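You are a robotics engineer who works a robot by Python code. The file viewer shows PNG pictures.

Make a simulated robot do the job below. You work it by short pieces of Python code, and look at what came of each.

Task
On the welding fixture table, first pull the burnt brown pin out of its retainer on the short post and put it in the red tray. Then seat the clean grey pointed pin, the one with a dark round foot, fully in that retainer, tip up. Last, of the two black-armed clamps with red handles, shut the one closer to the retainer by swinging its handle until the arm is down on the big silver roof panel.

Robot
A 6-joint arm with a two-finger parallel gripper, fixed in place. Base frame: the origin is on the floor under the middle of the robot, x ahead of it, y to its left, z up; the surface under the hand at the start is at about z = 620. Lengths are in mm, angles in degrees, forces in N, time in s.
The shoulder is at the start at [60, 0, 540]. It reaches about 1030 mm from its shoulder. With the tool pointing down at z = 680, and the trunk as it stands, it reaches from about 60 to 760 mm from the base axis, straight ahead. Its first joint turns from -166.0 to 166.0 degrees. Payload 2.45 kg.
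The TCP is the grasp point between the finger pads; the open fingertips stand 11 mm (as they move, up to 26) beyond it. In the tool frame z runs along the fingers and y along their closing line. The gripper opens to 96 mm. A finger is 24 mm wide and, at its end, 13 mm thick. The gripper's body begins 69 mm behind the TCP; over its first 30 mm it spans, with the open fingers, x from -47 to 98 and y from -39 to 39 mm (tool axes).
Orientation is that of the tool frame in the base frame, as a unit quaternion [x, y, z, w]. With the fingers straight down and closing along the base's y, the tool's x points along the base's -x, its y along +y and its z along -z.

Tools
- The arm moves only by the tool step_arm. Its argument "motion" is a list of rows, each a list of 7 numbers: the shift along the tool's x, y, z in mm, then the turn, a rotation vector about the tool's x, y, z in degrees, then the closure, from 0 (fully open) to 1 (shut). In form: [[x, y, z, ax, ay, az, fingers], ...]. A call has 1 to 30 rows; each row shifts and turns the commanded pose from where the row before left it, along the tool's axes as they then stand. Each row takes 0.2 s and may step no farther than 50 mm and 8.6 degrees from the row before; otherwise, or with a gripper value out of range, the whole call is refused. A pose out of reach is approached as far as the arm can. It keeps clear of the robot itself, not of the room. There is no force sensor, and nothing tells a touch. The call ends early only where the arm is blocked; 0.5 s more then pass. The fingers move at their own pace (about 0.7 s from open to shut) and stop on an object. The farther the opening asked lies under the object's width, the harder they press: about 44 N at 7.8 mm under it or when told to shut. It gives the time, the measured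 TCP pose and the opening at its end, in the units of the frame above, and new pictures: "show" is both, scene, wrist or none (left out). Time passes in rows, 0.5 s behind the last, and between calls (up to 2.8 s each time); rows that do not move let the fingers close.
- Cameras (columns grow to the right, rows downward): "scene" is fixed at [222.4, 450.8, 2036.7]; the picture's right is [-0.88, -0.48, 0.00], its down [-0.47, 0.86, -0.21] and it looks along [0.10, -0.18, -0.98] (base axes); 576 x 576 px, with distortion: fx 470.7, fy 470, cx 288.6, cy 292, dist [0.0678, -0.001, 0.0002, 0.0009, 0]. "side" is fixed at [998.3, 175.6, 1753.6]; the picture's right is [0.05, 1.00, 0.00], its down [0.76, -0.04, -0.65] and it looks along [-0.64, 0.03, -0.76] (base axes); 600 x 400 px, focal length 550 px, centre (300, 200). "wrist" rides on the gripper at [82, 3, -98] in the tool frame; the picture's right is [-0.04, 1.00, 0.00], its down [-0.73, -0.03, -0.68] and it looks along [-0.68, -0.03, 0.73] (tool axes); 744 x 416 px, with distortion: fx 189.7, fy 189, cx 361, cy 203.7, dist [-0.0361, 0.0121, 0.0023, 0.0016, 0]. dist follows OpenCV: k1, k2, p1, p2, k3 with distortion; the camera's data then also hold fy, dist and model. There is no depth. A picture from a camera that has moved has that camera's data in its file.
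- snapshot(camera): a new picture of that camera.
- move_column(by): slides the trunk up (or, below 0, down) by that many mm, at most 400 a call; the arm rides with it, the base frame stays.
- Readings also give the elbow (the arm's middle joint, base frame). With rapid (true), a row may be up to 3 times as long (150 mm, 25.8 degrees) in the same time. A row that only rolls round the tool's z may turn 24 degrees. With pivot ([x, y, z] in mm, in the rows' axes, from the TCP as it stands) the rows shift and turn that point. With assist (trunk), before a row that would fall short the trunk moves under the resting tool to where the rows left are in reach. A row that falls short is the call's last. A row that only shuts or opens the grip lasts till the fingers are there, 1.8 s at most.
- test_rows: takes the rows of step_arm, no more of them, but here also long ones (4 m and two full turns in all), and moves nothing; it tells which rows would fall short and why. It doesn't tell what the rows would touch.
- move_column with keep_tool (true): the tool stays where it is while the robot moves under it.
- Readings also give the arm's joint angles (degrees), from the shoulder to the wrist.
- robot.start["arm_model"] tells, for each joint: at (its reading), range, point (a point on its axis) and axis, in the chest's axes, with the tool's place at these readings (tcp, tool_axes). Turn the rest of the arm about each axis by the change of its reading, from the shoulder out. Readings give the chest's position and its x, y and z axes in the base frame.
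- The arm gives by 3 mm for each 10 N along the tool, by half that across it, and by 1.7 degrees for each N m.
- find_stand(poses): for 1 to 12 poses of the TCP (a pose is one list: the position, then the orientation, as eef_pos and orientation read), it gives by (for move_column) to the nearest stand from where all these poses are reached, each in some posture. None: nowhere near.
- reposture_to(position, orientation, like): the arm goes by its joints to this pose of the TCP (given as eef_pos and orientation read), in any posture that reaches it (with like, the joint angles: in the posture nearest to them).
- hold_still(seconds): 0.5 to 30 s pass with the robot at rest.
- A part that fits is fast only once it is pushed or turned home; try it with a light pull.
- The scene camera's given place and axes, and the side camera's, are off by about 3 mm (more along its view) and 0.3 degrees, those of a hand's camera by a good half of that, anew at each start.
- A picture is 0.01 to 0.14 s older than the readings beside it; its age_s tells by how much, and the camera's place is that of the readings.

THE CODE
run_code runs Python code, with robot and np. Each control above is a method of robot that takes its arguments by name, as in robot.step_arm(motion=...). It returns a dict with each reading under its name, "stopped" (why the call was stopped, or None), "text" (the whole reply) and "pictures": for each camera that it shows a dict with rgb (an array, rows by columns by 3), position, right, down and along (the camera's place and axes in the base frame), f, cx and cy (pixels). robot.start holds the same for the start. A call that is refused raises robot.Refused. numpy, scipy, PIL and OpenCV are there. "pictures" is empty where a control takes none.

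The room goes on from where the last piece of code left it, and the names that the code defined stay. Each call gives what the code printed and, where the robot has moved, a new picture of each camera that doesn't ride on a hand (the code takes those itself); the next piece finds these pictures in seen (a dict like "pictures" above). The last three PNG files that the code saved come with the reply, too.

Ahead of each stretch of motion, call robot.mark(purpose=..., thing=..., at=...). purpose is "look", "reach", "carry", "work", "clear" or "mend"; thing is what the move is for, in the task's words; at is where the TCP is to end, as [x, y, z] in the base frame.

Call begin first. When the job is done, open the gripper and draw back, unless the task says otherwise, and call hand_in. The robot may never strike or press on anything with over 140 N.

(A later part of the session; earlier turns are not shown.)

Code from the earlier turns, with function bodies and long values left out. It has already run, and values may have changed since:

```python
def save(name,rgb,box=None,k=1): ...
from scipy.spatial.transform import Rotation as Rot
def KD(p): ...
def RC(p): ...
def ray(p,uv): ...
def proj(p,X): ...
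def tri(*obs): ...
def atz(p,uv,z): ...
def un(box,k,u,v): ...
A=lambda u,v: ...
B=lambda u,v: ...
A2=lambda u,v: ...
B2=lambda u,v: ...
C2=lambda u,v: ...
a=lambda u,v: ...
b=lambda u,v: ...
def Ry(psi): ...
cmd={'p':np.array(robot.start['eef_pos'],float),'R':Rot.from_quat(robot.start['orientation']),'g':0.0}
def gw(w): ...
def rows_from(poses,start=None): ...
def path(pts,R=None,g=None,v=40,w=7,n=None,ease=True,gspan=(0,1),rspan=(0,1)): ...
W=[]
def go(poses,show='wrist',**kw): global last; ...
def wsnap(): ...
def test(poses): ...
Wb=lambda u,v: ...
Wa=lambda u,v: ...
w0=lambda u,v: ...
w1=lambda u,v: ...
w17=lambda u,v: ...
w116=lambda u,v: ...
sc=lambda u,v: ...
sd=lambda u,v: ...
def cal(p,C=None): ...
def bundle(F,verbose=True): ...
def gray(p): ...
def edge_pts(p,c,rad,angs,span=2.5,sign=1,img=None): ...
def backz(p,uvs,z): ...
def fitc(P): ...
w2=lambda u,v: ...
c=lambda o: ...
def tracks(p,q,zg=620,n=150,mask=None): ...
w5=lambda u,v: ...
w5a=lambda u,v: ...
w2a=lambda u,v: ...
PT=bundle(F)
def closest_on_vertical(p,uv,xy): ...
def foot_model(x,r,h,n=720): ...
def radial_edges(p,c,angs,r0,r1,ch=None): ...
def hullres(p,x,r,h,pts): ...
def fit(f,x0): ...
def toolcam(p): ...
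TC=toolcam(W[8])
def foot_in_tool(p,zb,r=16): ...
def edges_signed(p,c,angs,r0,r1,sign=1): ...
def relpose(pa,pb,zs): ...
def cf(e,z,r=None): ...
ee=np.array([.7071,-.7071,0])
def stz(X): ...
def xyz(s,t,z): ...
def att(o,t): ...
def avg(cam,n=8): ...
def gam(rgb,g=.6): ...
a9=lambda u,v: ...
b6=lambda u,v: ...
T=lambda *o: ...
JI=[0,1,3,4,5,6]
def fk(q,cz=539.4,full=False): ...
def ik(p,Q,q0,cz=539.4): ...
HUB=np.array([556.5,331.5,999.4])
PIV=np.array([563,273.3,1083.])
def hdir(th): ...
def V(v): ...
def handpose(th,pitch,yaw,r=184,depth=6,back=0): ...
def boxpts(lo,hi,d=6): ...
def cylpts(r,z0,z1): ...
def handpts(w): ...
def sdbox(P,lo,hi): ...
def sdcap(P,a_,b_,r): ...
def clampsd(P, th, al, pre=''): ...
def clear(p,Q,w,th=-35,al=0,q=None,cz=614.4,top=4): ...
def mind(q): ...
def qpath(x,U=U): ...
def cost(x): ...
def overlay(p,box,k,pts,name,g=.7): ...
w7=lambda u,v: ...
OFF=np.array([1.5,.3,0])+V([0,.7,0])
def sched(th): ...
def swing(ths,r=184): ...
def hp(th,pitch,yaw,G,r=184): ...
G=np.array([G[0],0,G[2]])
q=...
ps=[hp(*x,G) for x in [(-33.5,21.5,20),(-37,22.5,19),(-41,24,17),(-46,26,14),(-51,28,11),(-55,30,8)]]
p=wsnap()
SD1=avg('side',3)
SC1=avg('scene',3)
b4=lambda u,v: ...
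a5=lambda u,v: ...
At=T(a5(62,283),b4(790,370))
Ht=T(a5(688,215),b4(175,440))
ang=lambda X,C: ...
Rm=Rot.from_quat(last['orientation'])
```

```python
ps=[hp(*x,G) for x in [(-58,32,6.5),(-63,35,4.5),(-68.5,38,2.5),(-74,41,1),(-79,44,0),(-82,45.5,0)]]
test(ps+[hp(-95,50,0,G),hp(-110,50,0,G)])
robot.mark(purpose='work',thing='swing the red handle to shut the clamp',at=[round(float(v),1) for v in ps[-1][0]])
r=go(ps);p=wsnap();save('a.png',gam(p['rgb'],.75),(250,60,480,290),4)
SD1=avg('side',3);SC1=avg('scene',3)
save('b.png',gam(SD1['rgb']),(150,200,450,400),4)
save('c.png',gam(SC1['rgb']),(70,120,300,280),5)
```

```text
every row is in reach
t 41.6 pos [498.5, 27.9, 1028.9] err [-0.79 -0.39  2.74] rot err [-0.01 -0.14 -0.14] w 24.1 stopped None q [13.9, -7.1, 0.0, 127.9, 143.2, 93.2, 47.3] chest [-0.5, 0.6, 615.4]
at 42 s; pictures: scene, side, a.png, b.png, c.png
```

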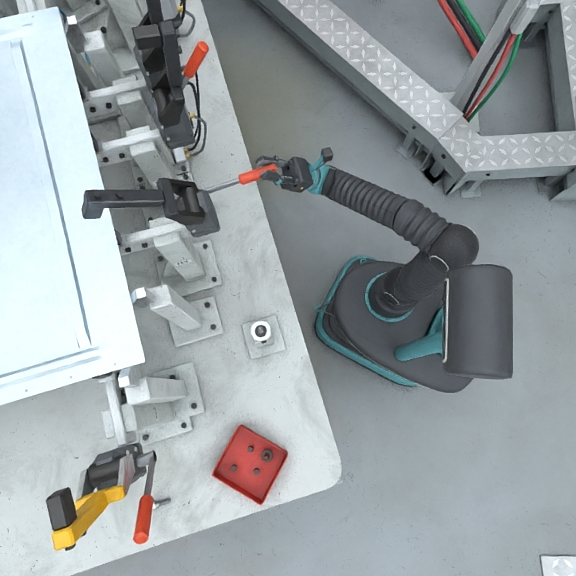

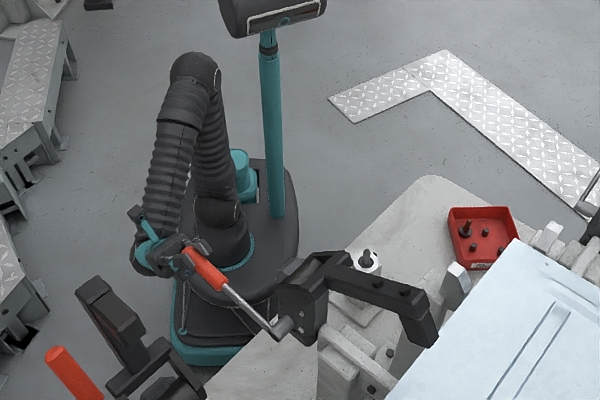

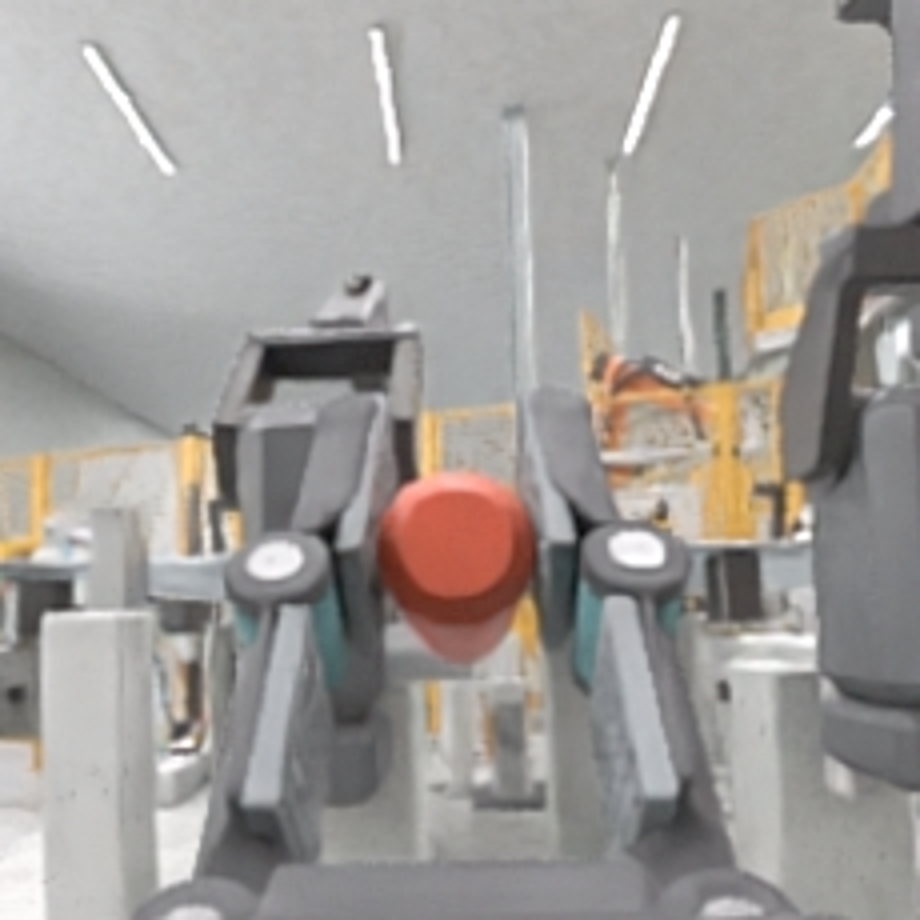

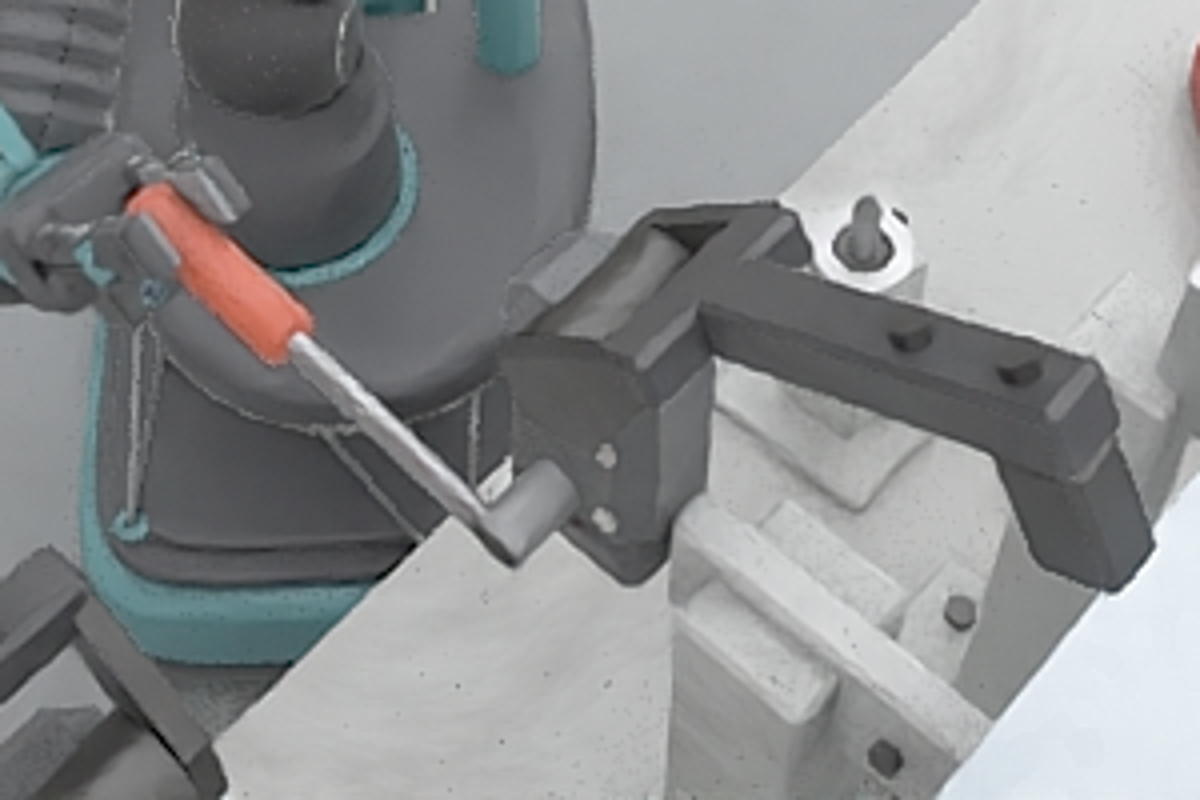

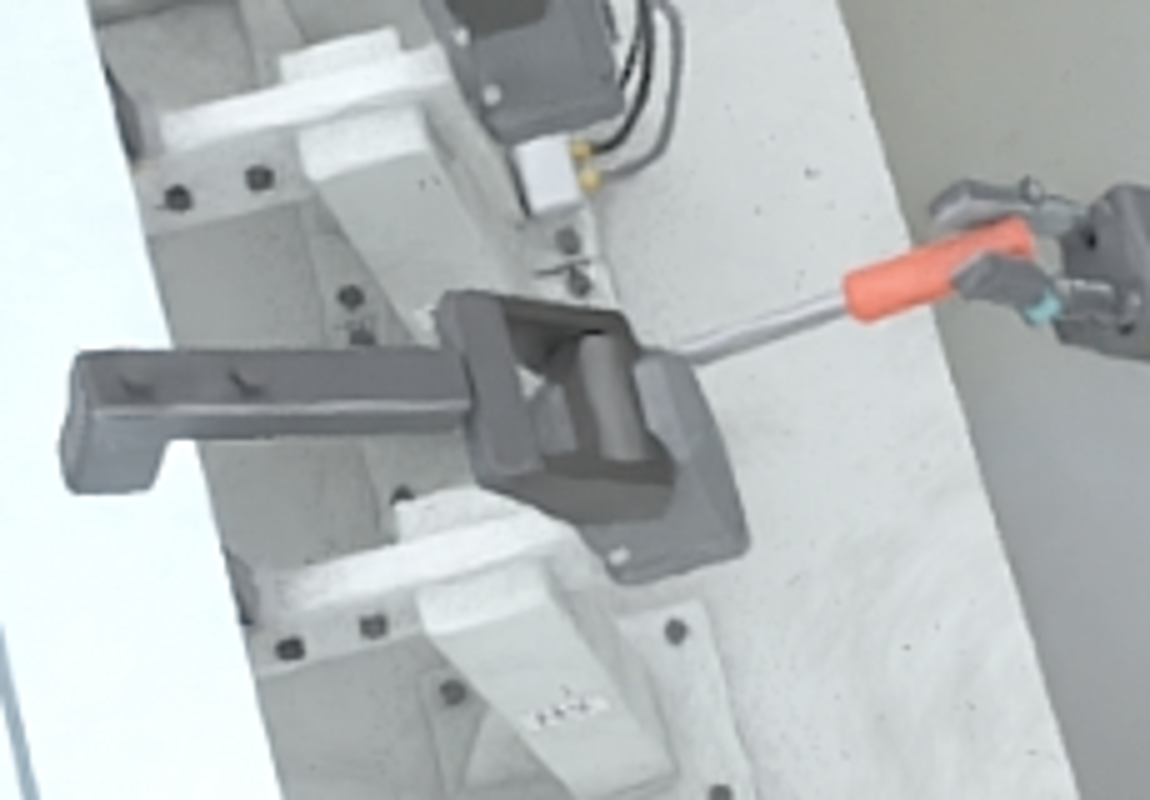

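```python
b4=lambda u,v:(SD1,un((150,200),4,u,v));a5=lambda u,v:(SC1,un((70,120),5,u,v))
c0=stz(att(B2(374,130),287));c1=stz(att(b4(1045,413),287));print(c0,ang(c0,PIV),c1,ang(c1,PIV),T(b4(1045,413),a5(80,352)))
p0_=stz(att(B2(580,243),287));p1_=stz(att(b4(1113,593),287));print('pad corner',p0_,ang(p0_,PIV),p1_,ang(p1_,PIV),T(b4(1155,543),a5(72,492)))
Ht=T(a5(1030,236),b4(146,203));print(Ht,ang(Ht[0],HUB))
Rm=Rot.from_quat(last['orientation']);print('top in tool',Rm.inv().apply(V(Ht[0])-np.array(last['eef_pos'])))
print('panel edge',[stz(atz(cal(SD1),un((150,200),4,*uv),z)) for uv in [(940,800),(1155,522)] for z in (1050,1060)],[stz(atz(cal(SC1),un((70,120),5,*uv),z)) for uv in [(197,440),(280,795)] for z in (1050,1060)])
```

```text
[ 492.51  287.   1292.83] (np.float64(-18.568971036131455), np.float64(221.35568561723449)) [ 726.11  287.   1235.74] (np.float64(46.88070869854971), np.float64(223.4656418019576)) (array([ 724.5 ,  284.09, 1230.18]), [0.5, 0.5])
pad corner [ 564.76  287.   1303.79] (np.float64(0.4577501331827832), np.float64(220.79254067331726)) [ 760.41  287.   1175.58] (np.float64(64.87437108857374), np.float64(218.04422823212394)) (array([ 758.96,  262.72, 1168.19]), [0.9, 0.9])
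(array([ 359.27,  332.4 , 1023.71]), [1.2, 1.2]) (np.float64(-82.97411518116539), np.float64(198.72356392274708))
top in tool [  5.62  -0.35 -12.78]
panel edge [array([ 743.24,  319.77, 1050.  ]), array([ 744.52,  323.47, 1060.  ]), array([ 740.49,  191.59, 1050.  ]), array([ 741.82,  197.1 , 1060.  ])] [array([ 739.88,  329.3 , 1050.  ]), array([ 737.2 ,  324.35, 1060.  ]), array([ 741.08,  162.38, 1050.  ]), array([ 738.39,  159.12, 1060.  ])]
at 42 s; pictures: none, as the robot has not moved
```

```python
G=np.array([-2.5,0,-0.5])
ps=[hp(*x,G) for x in [(-85,46,0),(-90,47,0),(-96,48,0),(-102,48,0),(-108,48,0),(-114,47.5,0),(-118,47,0)]]
test(ps+[hp(-135,43,0,G),hp(-150,38,0,G)])
robot.mark(purpose='work',thing='swing the red handle to shut the clamp',at=[round(float(v),1) for v in ps[-1][0]])
r=go(ps);p=wsnap();save('a.png',gam(p['rgb'],.75),(250,60,480,290),4)
SD1=avg('side',3);SC1=avg('scene',3)
save('b.png',gam(SD1['rgb']),(150,200,450,400),4)
save('c.png',gam(SC1['rgb']),(70,120,300,280),5)
```

```text
every row is in reach
t 43.5 pos [513.8, 42.3, 917.5] err [-0.17 -0.67  2.41] rot err [ 0.27 -0.53 -0.28] w 24.1 stopped None q [10.3, 5.3, 0.0, 135.2, 144.0, 109.0, 33.2] chest [-0.4, 0.6, 615.4]
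at 43 s; pictures: scene, side, a.png, b.png, c.png
```

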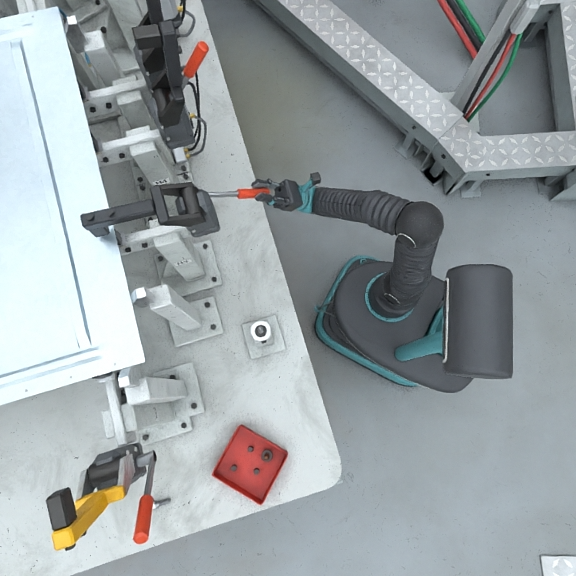

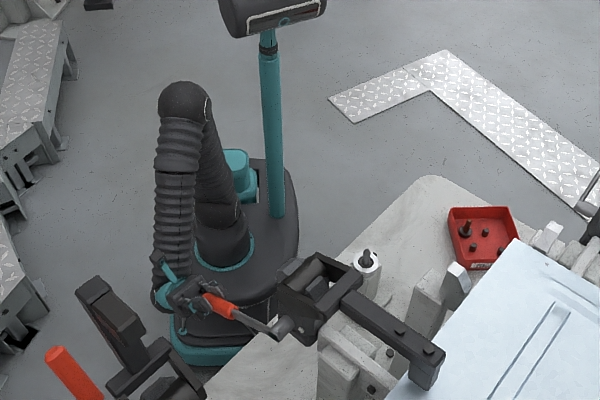

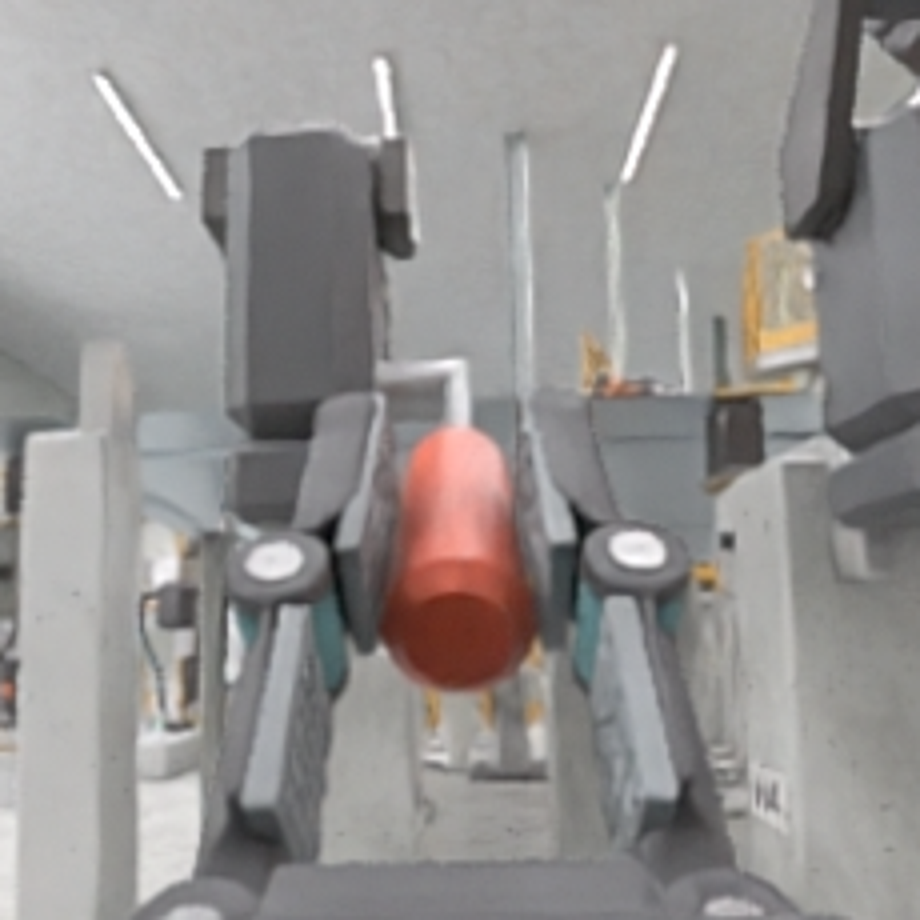

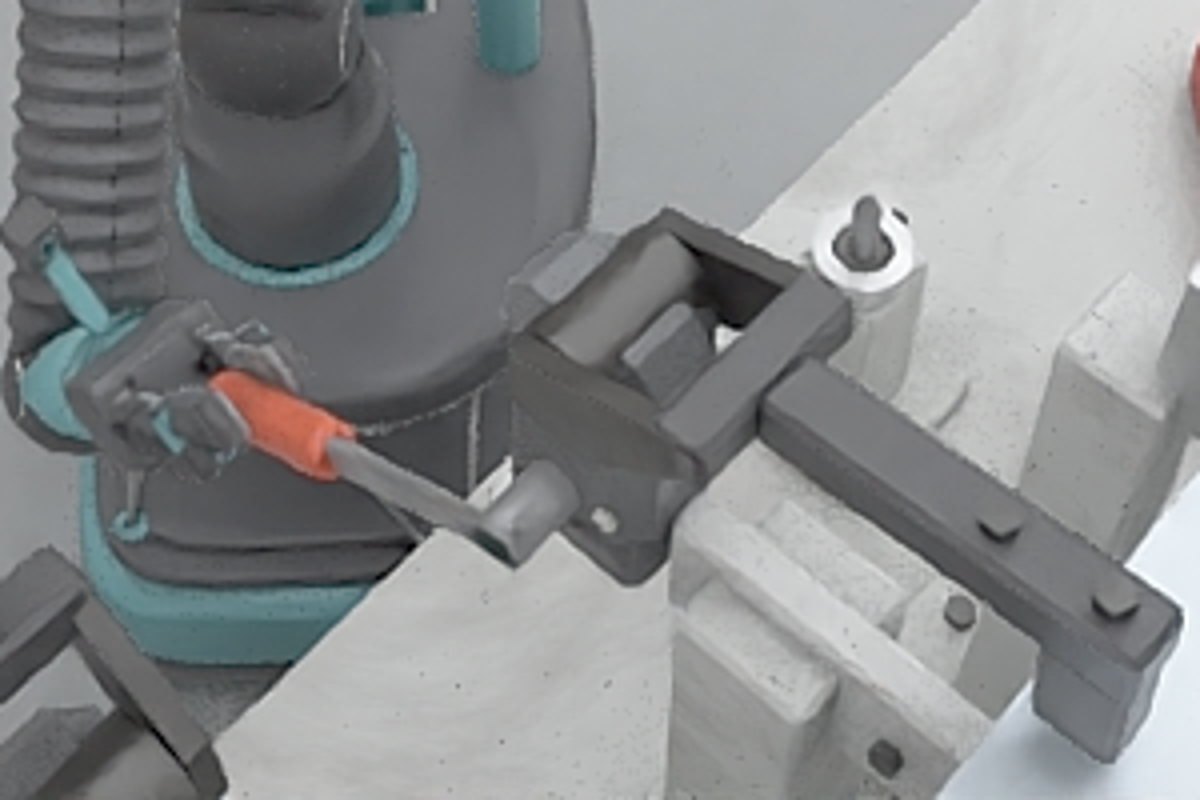

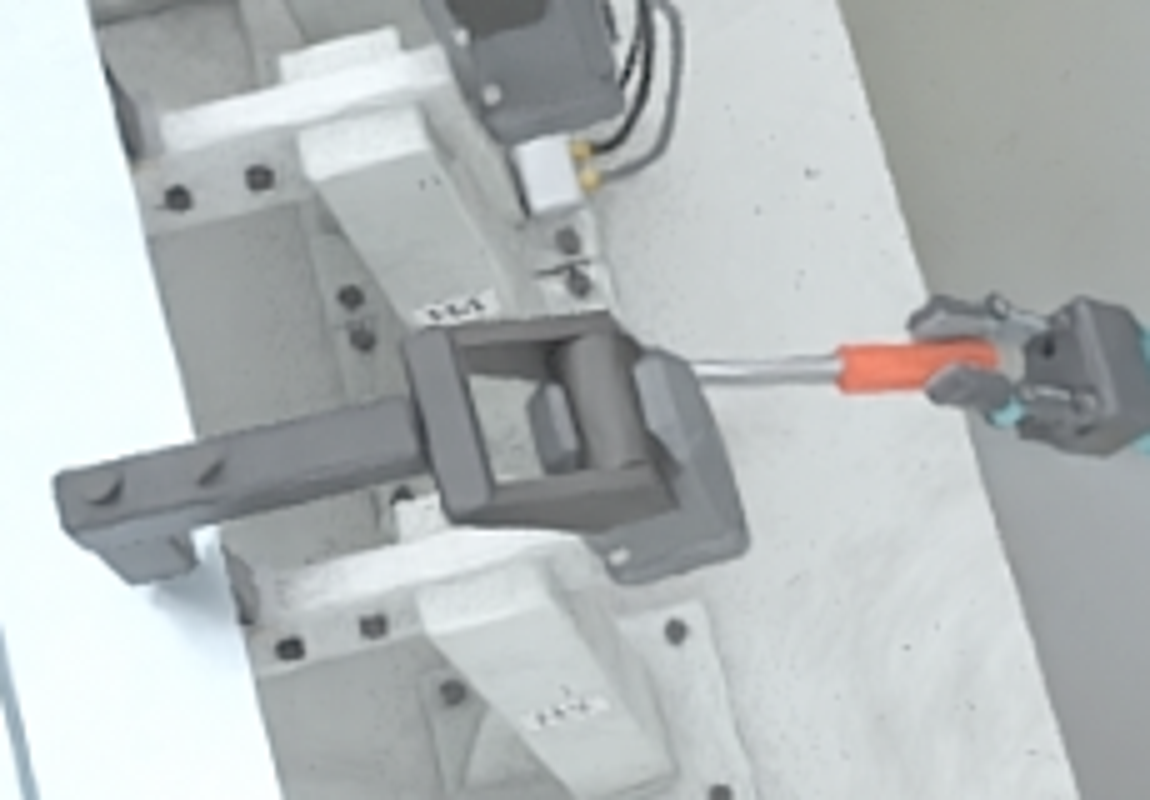

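```python
c1=stz(att(b4(1137,668),287));p1_=stz(att(b4(1110,762),287));print(c1,ang(c1,PIV),p1_,ang(p1_,PIV))
print(T(b4(1137,668),a5(55,476)),T(b4(1183,615),a5(68,535)))
Rb=T(a5(842,369),b4(332,450));print('red bottom',Rb,ang(Rb[0],HUB))
p=W[-1];tc=toolcam(p)
o,v=ray(tc,un((250,60),4,458,638));print([o+v*(z-o[2])/v[2] for z in (-10,-12,-14,-16)])
P=np.array([0,19.5,46.5,82.5]);Al=np.array([0,32.6,65,ang(c1,PIV)[0]+18.6]);print(Al)
for deg in (2,3):
    cf_=np.polyfit(P,Al,deg);print([(t,round(np.polyval(cf_,t),1)) for t in (90,100,110,120,130)])
```

```text
[ 774.74  287.   1146.82] (np.float64(73.22619818209459), np.float64(221.14710506474282)) [ 779.14  287.   1082.44] (np.float64(90.14757680044454), np.float64(216.14170246420767))
(array([ 773.09,  284.47, 1140.52]), [1.1, 1.1]) (array([ 774.02,  260.25, 1137.97]), [0.9, 0.9])
red bottom (array([457.83, 331.98, 940.5 ]), [0.0, 0.0]) (np.float64(-120.8366197112289), np.float64(114.91248407432482))
[array([-13.64,   1.95, -10.  ]), array([-11.45,   2.  , -12.  ]), array([ -9.25,   2.05, -14.  ]), array([ -7.06,   2.1 , -16.  ])]
[ 0.   32.6  65.   91.83]
[(90, np.float64(94.5)), (100, np.float64(96.8)), (110, np.float64(97.5)), (120, np.float64(96.5)), (130, np.float64(93.9))]
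[(90, np.float64(95.9)), (100, np.float64(100.8)), (110, np.float64(105.3)), (120, np.float64(109.7)), (130, np.float64(114.1))]
at 43 s; pictures: none, as the robot has not moved
```

```python
Rm=Rot.from_quat(last['orientation']);tp=np.array(last['eef_pos'])
hubT=Rm.inv().apply(V(HUB)-tp);print('hub in tool',hubT,np.linalg.norm(hubT[[0,2]]))
o,v=ray(tc,un((250,60),4,458,638));ks=np.linspace(80,160,801);X=o+ks[:,None]*v;i=np.argmin(abs(np.linalg.norm((X-hubT)[:,[0,2]],axis=1)-195.5));top=X[i];print('top',top)
h=(top-hubT);h/=np.linalg.norm(h);print('beta',np.degrees(np.arctan2(h[0],-h[2])),[top-h*k for k in (0,5,10,20,30)])
print('theta',ang(stz(Rm.apply(top)+tp),HUB))
pts=[stz(Rm.apply([x,y,z])+tp) for x in (-12,12) for y in (-11,14) for z in (-12,25)]+[stz(Rm.apply(top)+tp)]
overlay(p,(320,140,410,250),9,pts,'a.png')
overlay(SD1,(170,265,250,335),12,pts,'b.png')
overlay(SC1,(230,165,310,220),12,pts,'c.png')
```

```text
hub in tool [-65.23  -2.43 170.61] 182.6561152712192
top [ -7.07   2.1  -15.99]
beta 17.31060980435846 [array([ -7.07,   2.1 , -15.99]), array([ -8.56,   1.98, -11.22]), array([-10.04,   1.86,  -6.45]), array([-13.02,   1.63,   3.1 ]), array([-15.99,   1.4 ,  12.64])]
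theta (np.float64(-120.24669524071857), np.float64(195.4764213381059))
at 43 s; pictures: a.png, b.png, c.png
```

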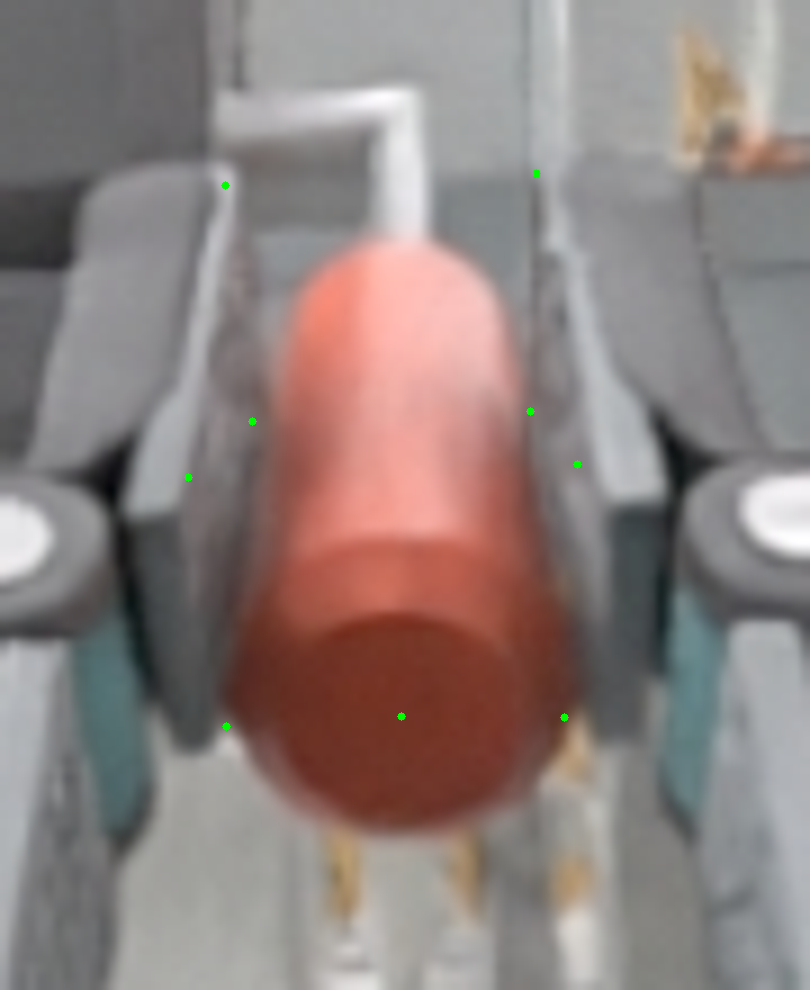

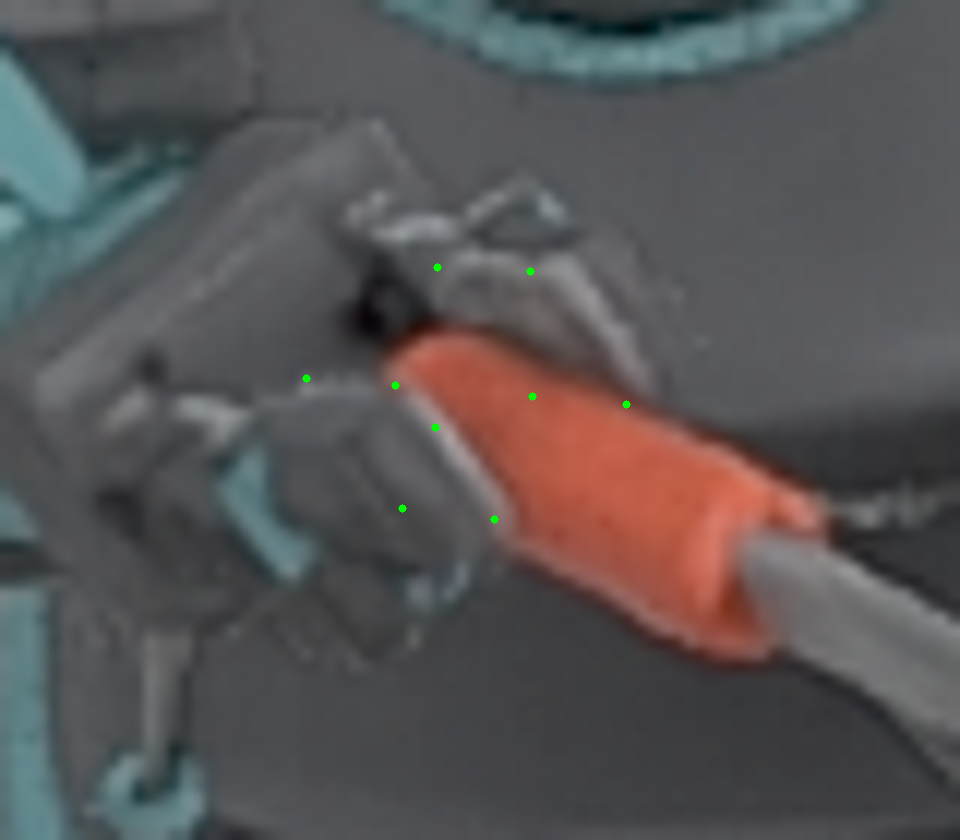

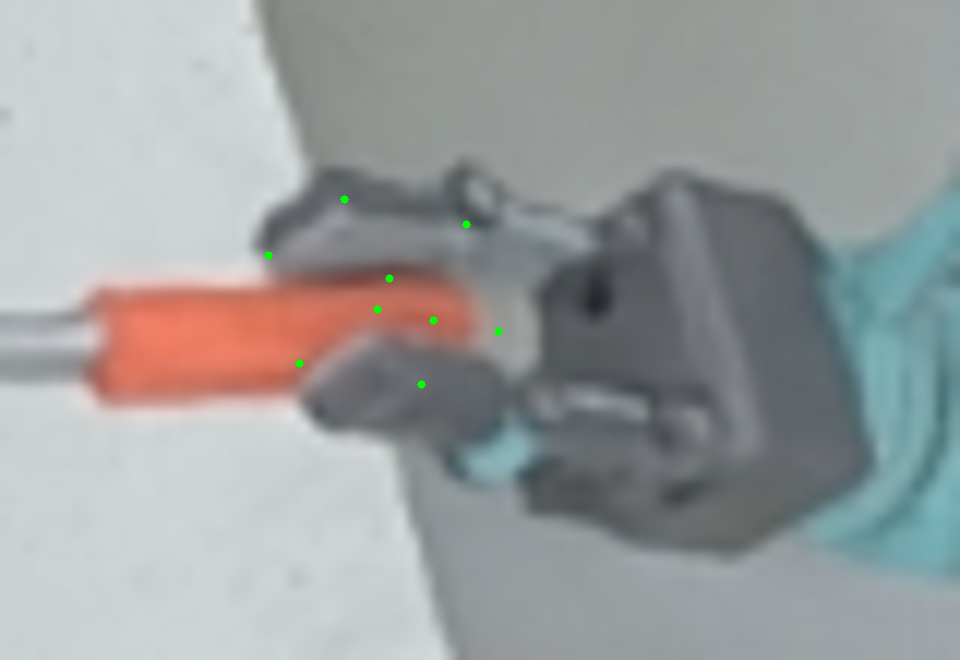

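```python
G=np.array([-10,0,-6.5]);th0,r0=ang(stz(cmd['p']-OFF+cmd['R'].apply(G)),HUB);print(th0,r0)
ps=[hp(th0-d,pi,0,G,r=r0) for d,pi in [(2.5,47),(7,47),(12,46.5),(16.5,46),(20,45.5)]]
test(ps)
robot.mark(purpose='work',thing='swing the red handle to shut the clamp',at=[round(float(v),1) for v in ps[-1][0]])
def state(show=True):
    global SD1,SC1
    p=wsnap();SD1=avg('side',4);SC1=avg('scene',4)
    save('a.png',gam(p['rgb'],.75),(300,110,430,260),6)
    save('b.png',gam(SD1['rgb'],.8),(150,200,450,400),4)
    save('c.png',gam(SC1['rgb'],.8),(70,120,300,280),5)
r=go(ps);state()
```

```text
-120.76452408965825 187.45615475242417
every row is in reach
t 44.8 pos [538.5, 66.1, 874.0] err [-5.74 -7.14  8.15] rot err [ 1.58 -1.65 -0.38] w 24.1 stopped None q [5.7, 13.1, 0.0, 134.1, 145.6, 112.9, 26.8] chest [-1.5, -0.7, 614.8]
at 45 s; pictures: scene, side, a.png, b.png, c.png
```

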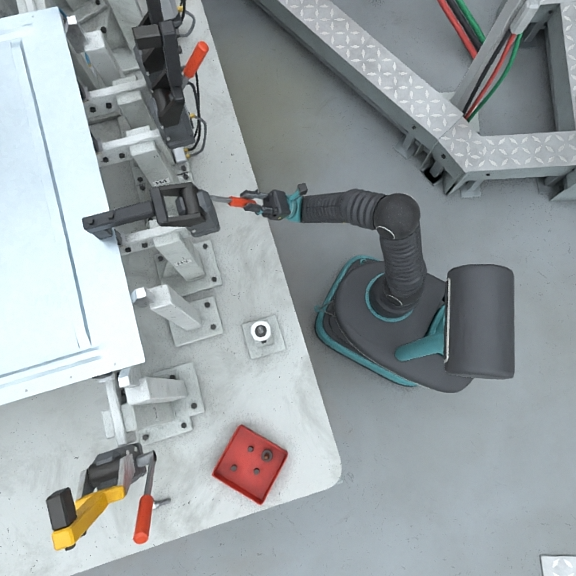

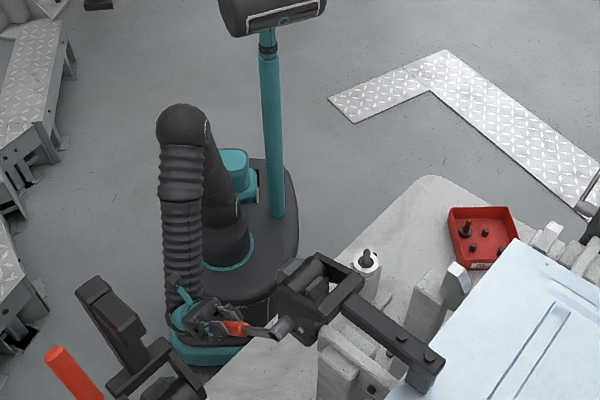

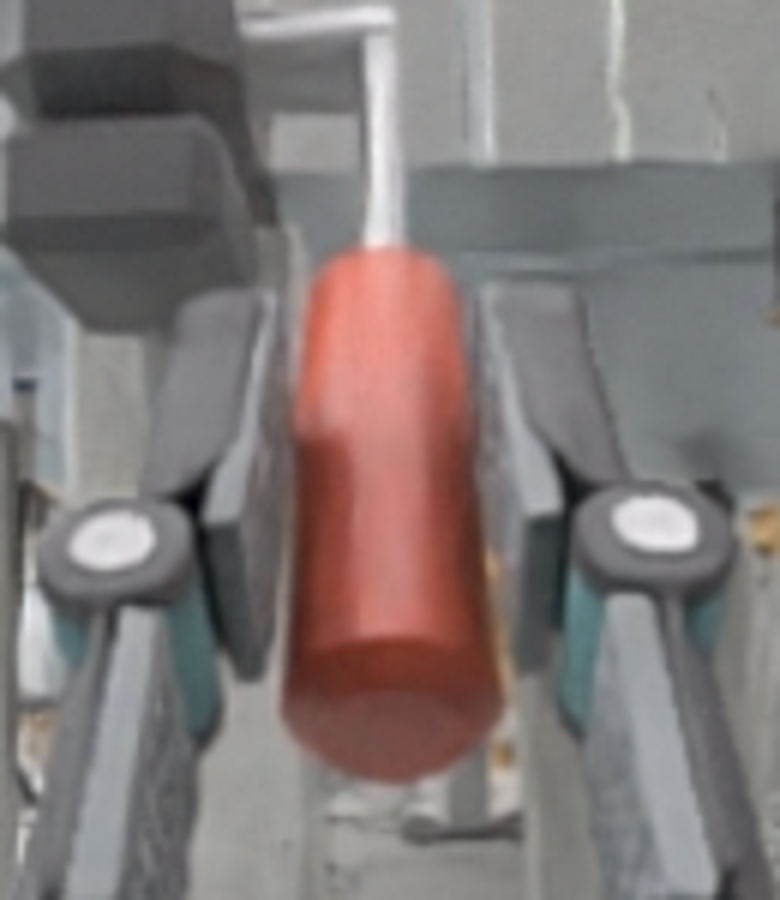

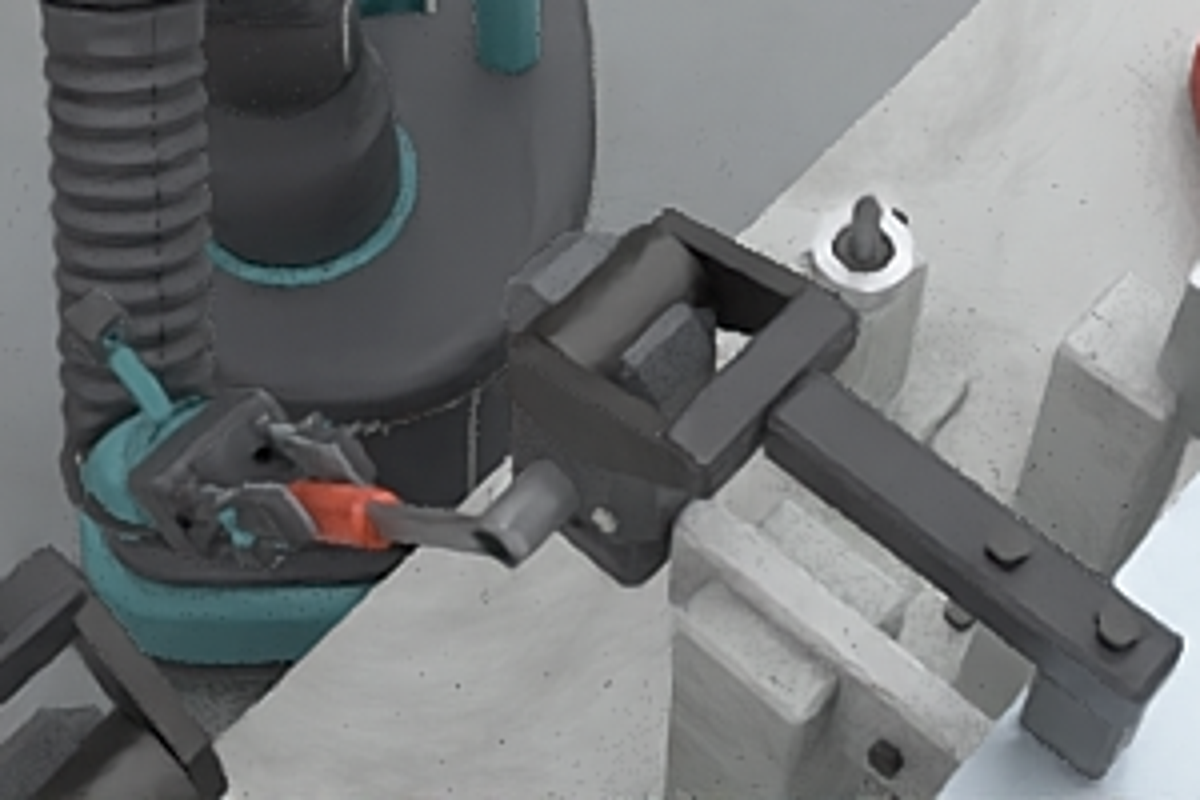

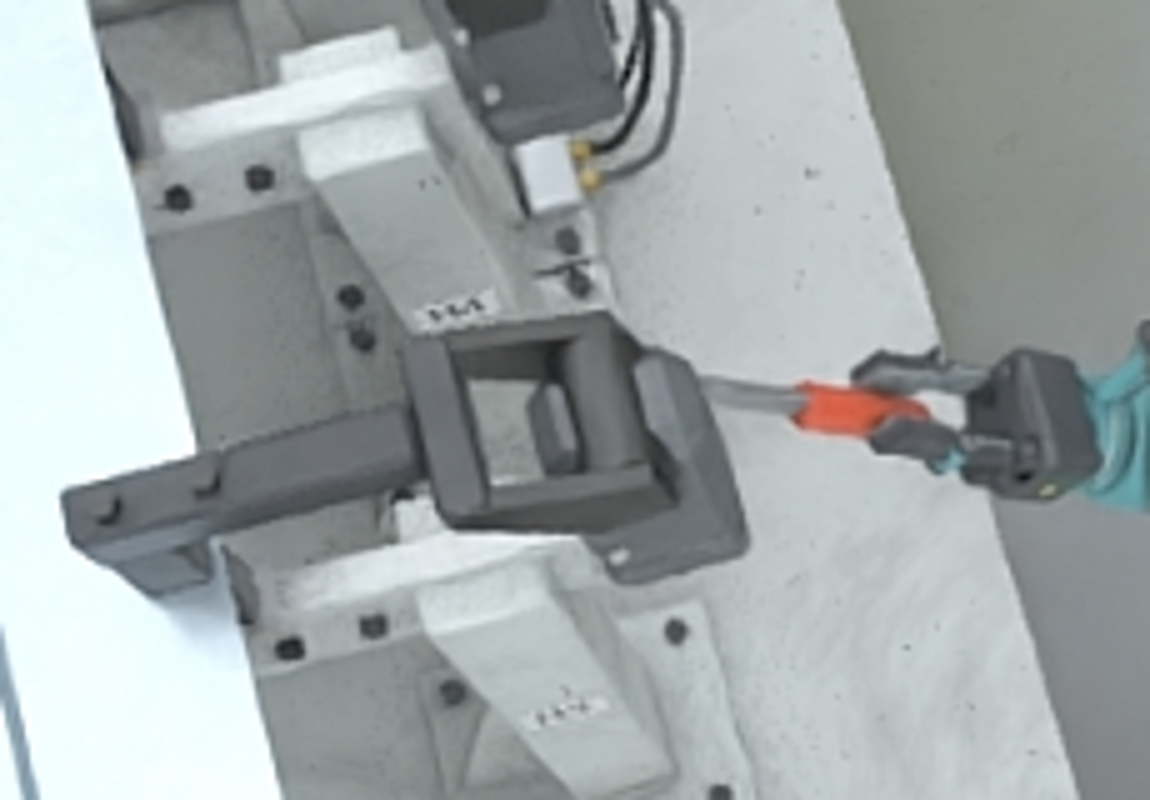

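```python
def measure(c_uv,p_uv,topuv):
    c1=stz(att(b4(*c_uv),287));p1_=stz(att(b4(*p_uv),287));print('arm corner',c1,ang(c1,PIV),'pad corner',p1_,ang(p1_,PIV))
    Rm=Rot.from_quat(last['orientation']);tp=np.array(last['eef_pos']);hubT=Rm.inv().apply(V(HUB)-tp)
    o,v=ray(toolcam(W[-1]),topuv);X=o+np.linspace(80,170,901)[:,None]*v;i=np.argmin(abs(np.linalg.norm((X-hubT)[:,[0,2]],axis=1)-195.5));top=X[i]
    h=(top-hubT);h/=np.linalg.norm(h);print('top',top,'beta',np.degrees(np.arctan2(h[0],-h[2])),'theta',ang(stz(Rm.apply(top)+tp),HUB))
measure((1137,700),(1098,778),un((300,110),6,390,736))
Rb=T(a5(800,403),b4(378,517));print('red bottom',Rb,ang(Rb[0],HUB))
print('arm top edge', stz(att(b4(772,413),287)),stz(att(b4(1135,690),287)))
print('pad bottom', stz(att(b4(1022,720),287)),stz(att(b4(1098,778),287)), stz(att(a5(152,598),259.5)),stz(att(a5(212,580),259.5)))
SD2=avg('side',10);SC2=avg('scene',10)
save('a.png',gam(SD2['rgb'],.9),(385,345,465,400),14)
save('b.png',gam(SC2['rgb'],.9),(75,200,135,260),16)
save('c.png',gam(W[-1]['rgb'],.8),None,2)
```

```text
arm corner [ 778.51  287.   1129.83] (np.float64(77.74131449676933), np.float64(220.5338442158007)) pad corner [ 777.95  287.   1066.85] (np.float64(94.29803319810918), np.float64(215.55626069864346))
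top [-21.56   1.25 -15.68] beta -3.024594370987489 theta (np.float64(-140.79952541599593), np.float64(195.50221537154505))
red bottom (array([482.52, 332.25, 914.04]), [0.1, 0.1]) (np.float64(-139.08859637038546), np.float64(112.95785286726925))
arm top edge [ 640.35  287.   1132.11] [ 776.81  287.   1134.37]
pad bottom [ 749.21  287.   1065.02] [ 777.95  287.   1066.85] [ 771.1   259.5  1059.71] [ 744.5   259.5  1061.76]
at 45 s; pictures: a.png, b.png, c.png
```

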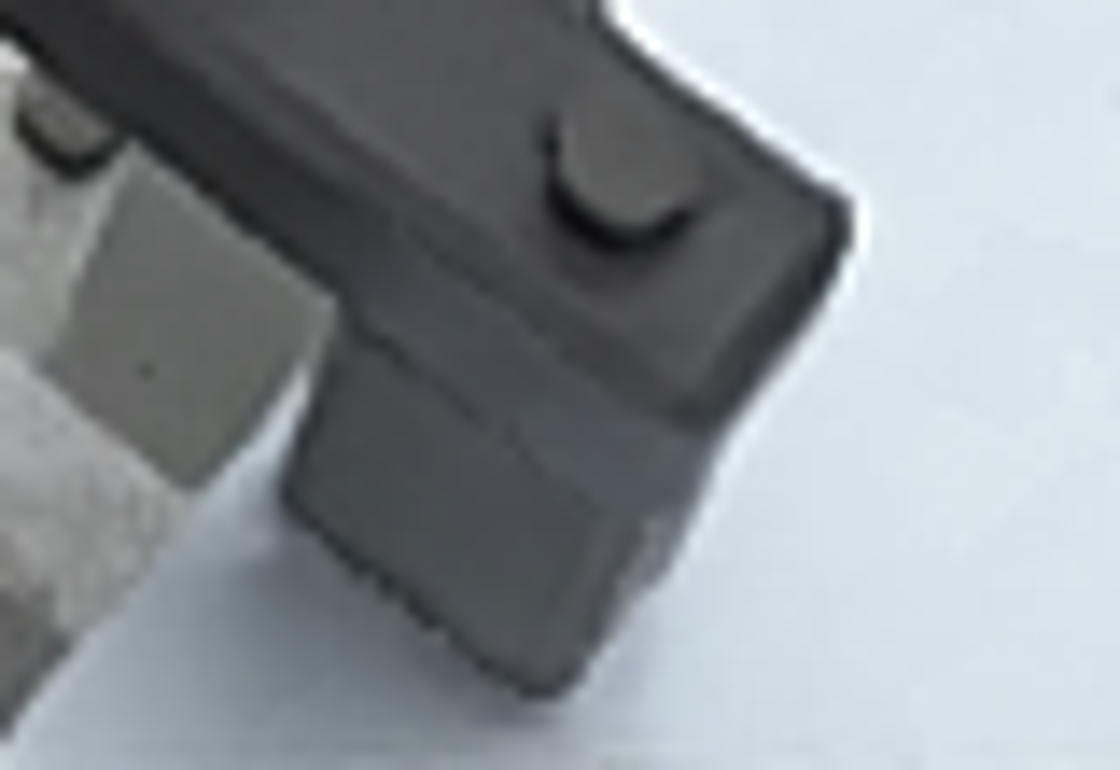

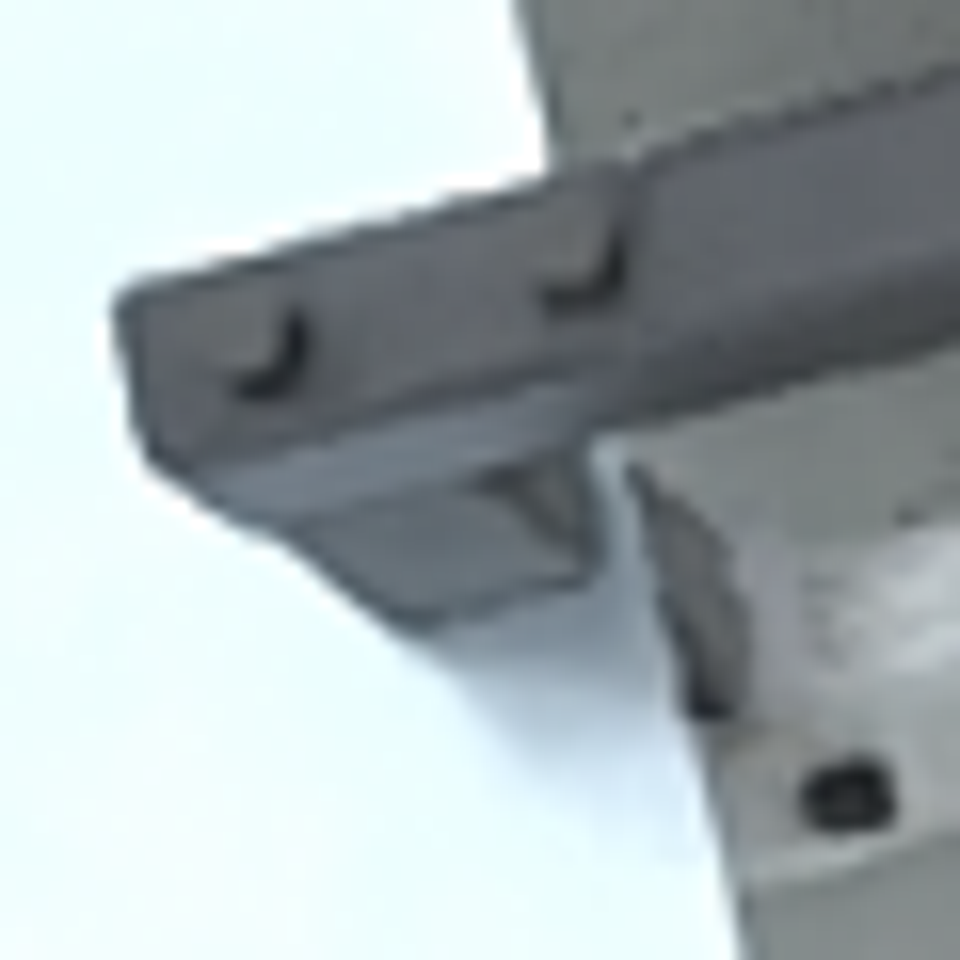

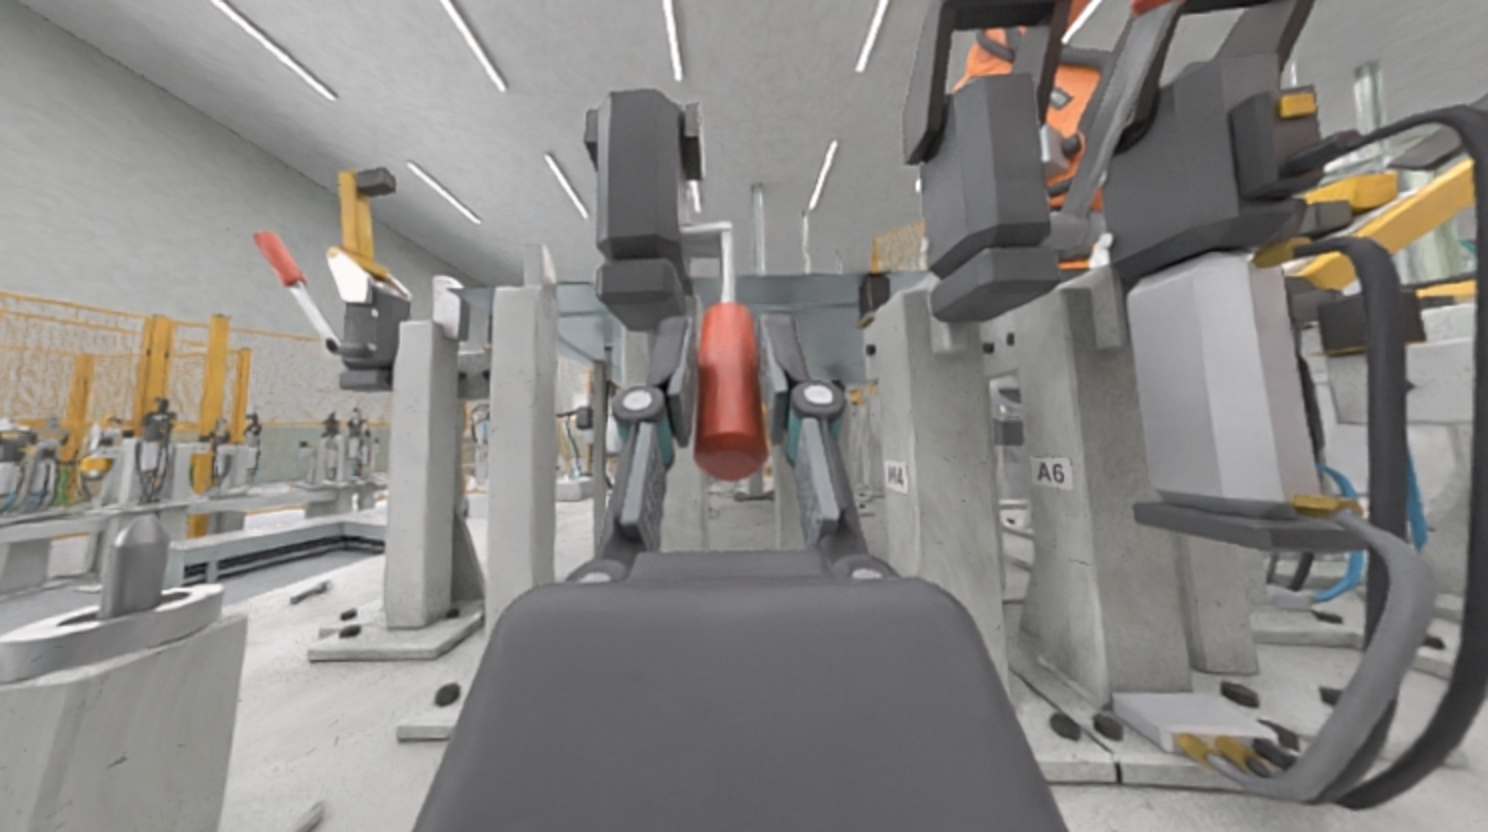

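```python
t_=toolcam(W[-1]);print(t_['position'],t_['along'])
p=wsnap();t_=toolcam(p);print(t_['position'],t_['along'])
Mc=RC(cal(p));Mt=RC(TC);Rt=Rot.from_matrix(Mc.T@Mt);tp=cal(p)['position']-Rt.apply(TC['position']);print('tcp by camera',tp,tp-cmd['p'],np.degrees((Rt*cmd['R'].inv()).as_rotvec()))
print(ik(cmd['p'],cmd['R'],np.array(last['joint angles'])[JI],614.8),last['joint angles'],fk(np.array(last['joint angles'])[JI],614.8)[0],last['eef_pos'])
pts=[stz(Rt.apply([x,y,z])+tp) for x in (-12,12) for y in (-11,14) for z in (-12,25)]+[HUB+r_*hdir(-139.5) for r_ in (0,113,195)]
overlay(p,(320,110,410,250),7,pts,'a.png')
overlay(SD2,(170,285,290,355),10,pts,'b.png')
overlay(SC2,(210,175,310,230),11,pts,'c.png')
```

```text
[ 80.65   3.07 -96.95] [-0.68 -0.03  0.73]
[ 80.65   3.07 -96.95] [-0.68 -0.03  0.73]
tcp by camera [539.25  67.9  874.5 ] [-4.98 -5.34  8.65] [ 1.49 -1.77 -0.31]
(array([  5.57,  13.55, 133.92, 144.51, 111.22,  26.46]), np.float64(1.7050278791508917e-13)) [5.7, 13.1, 0.0, 134.1, 145.6, 112.9, 26.8] [538.47  68.07 873.77] [538.5, 66.1, 874.0]
at 45 s; pictures: a.png, b.png, c.png
```

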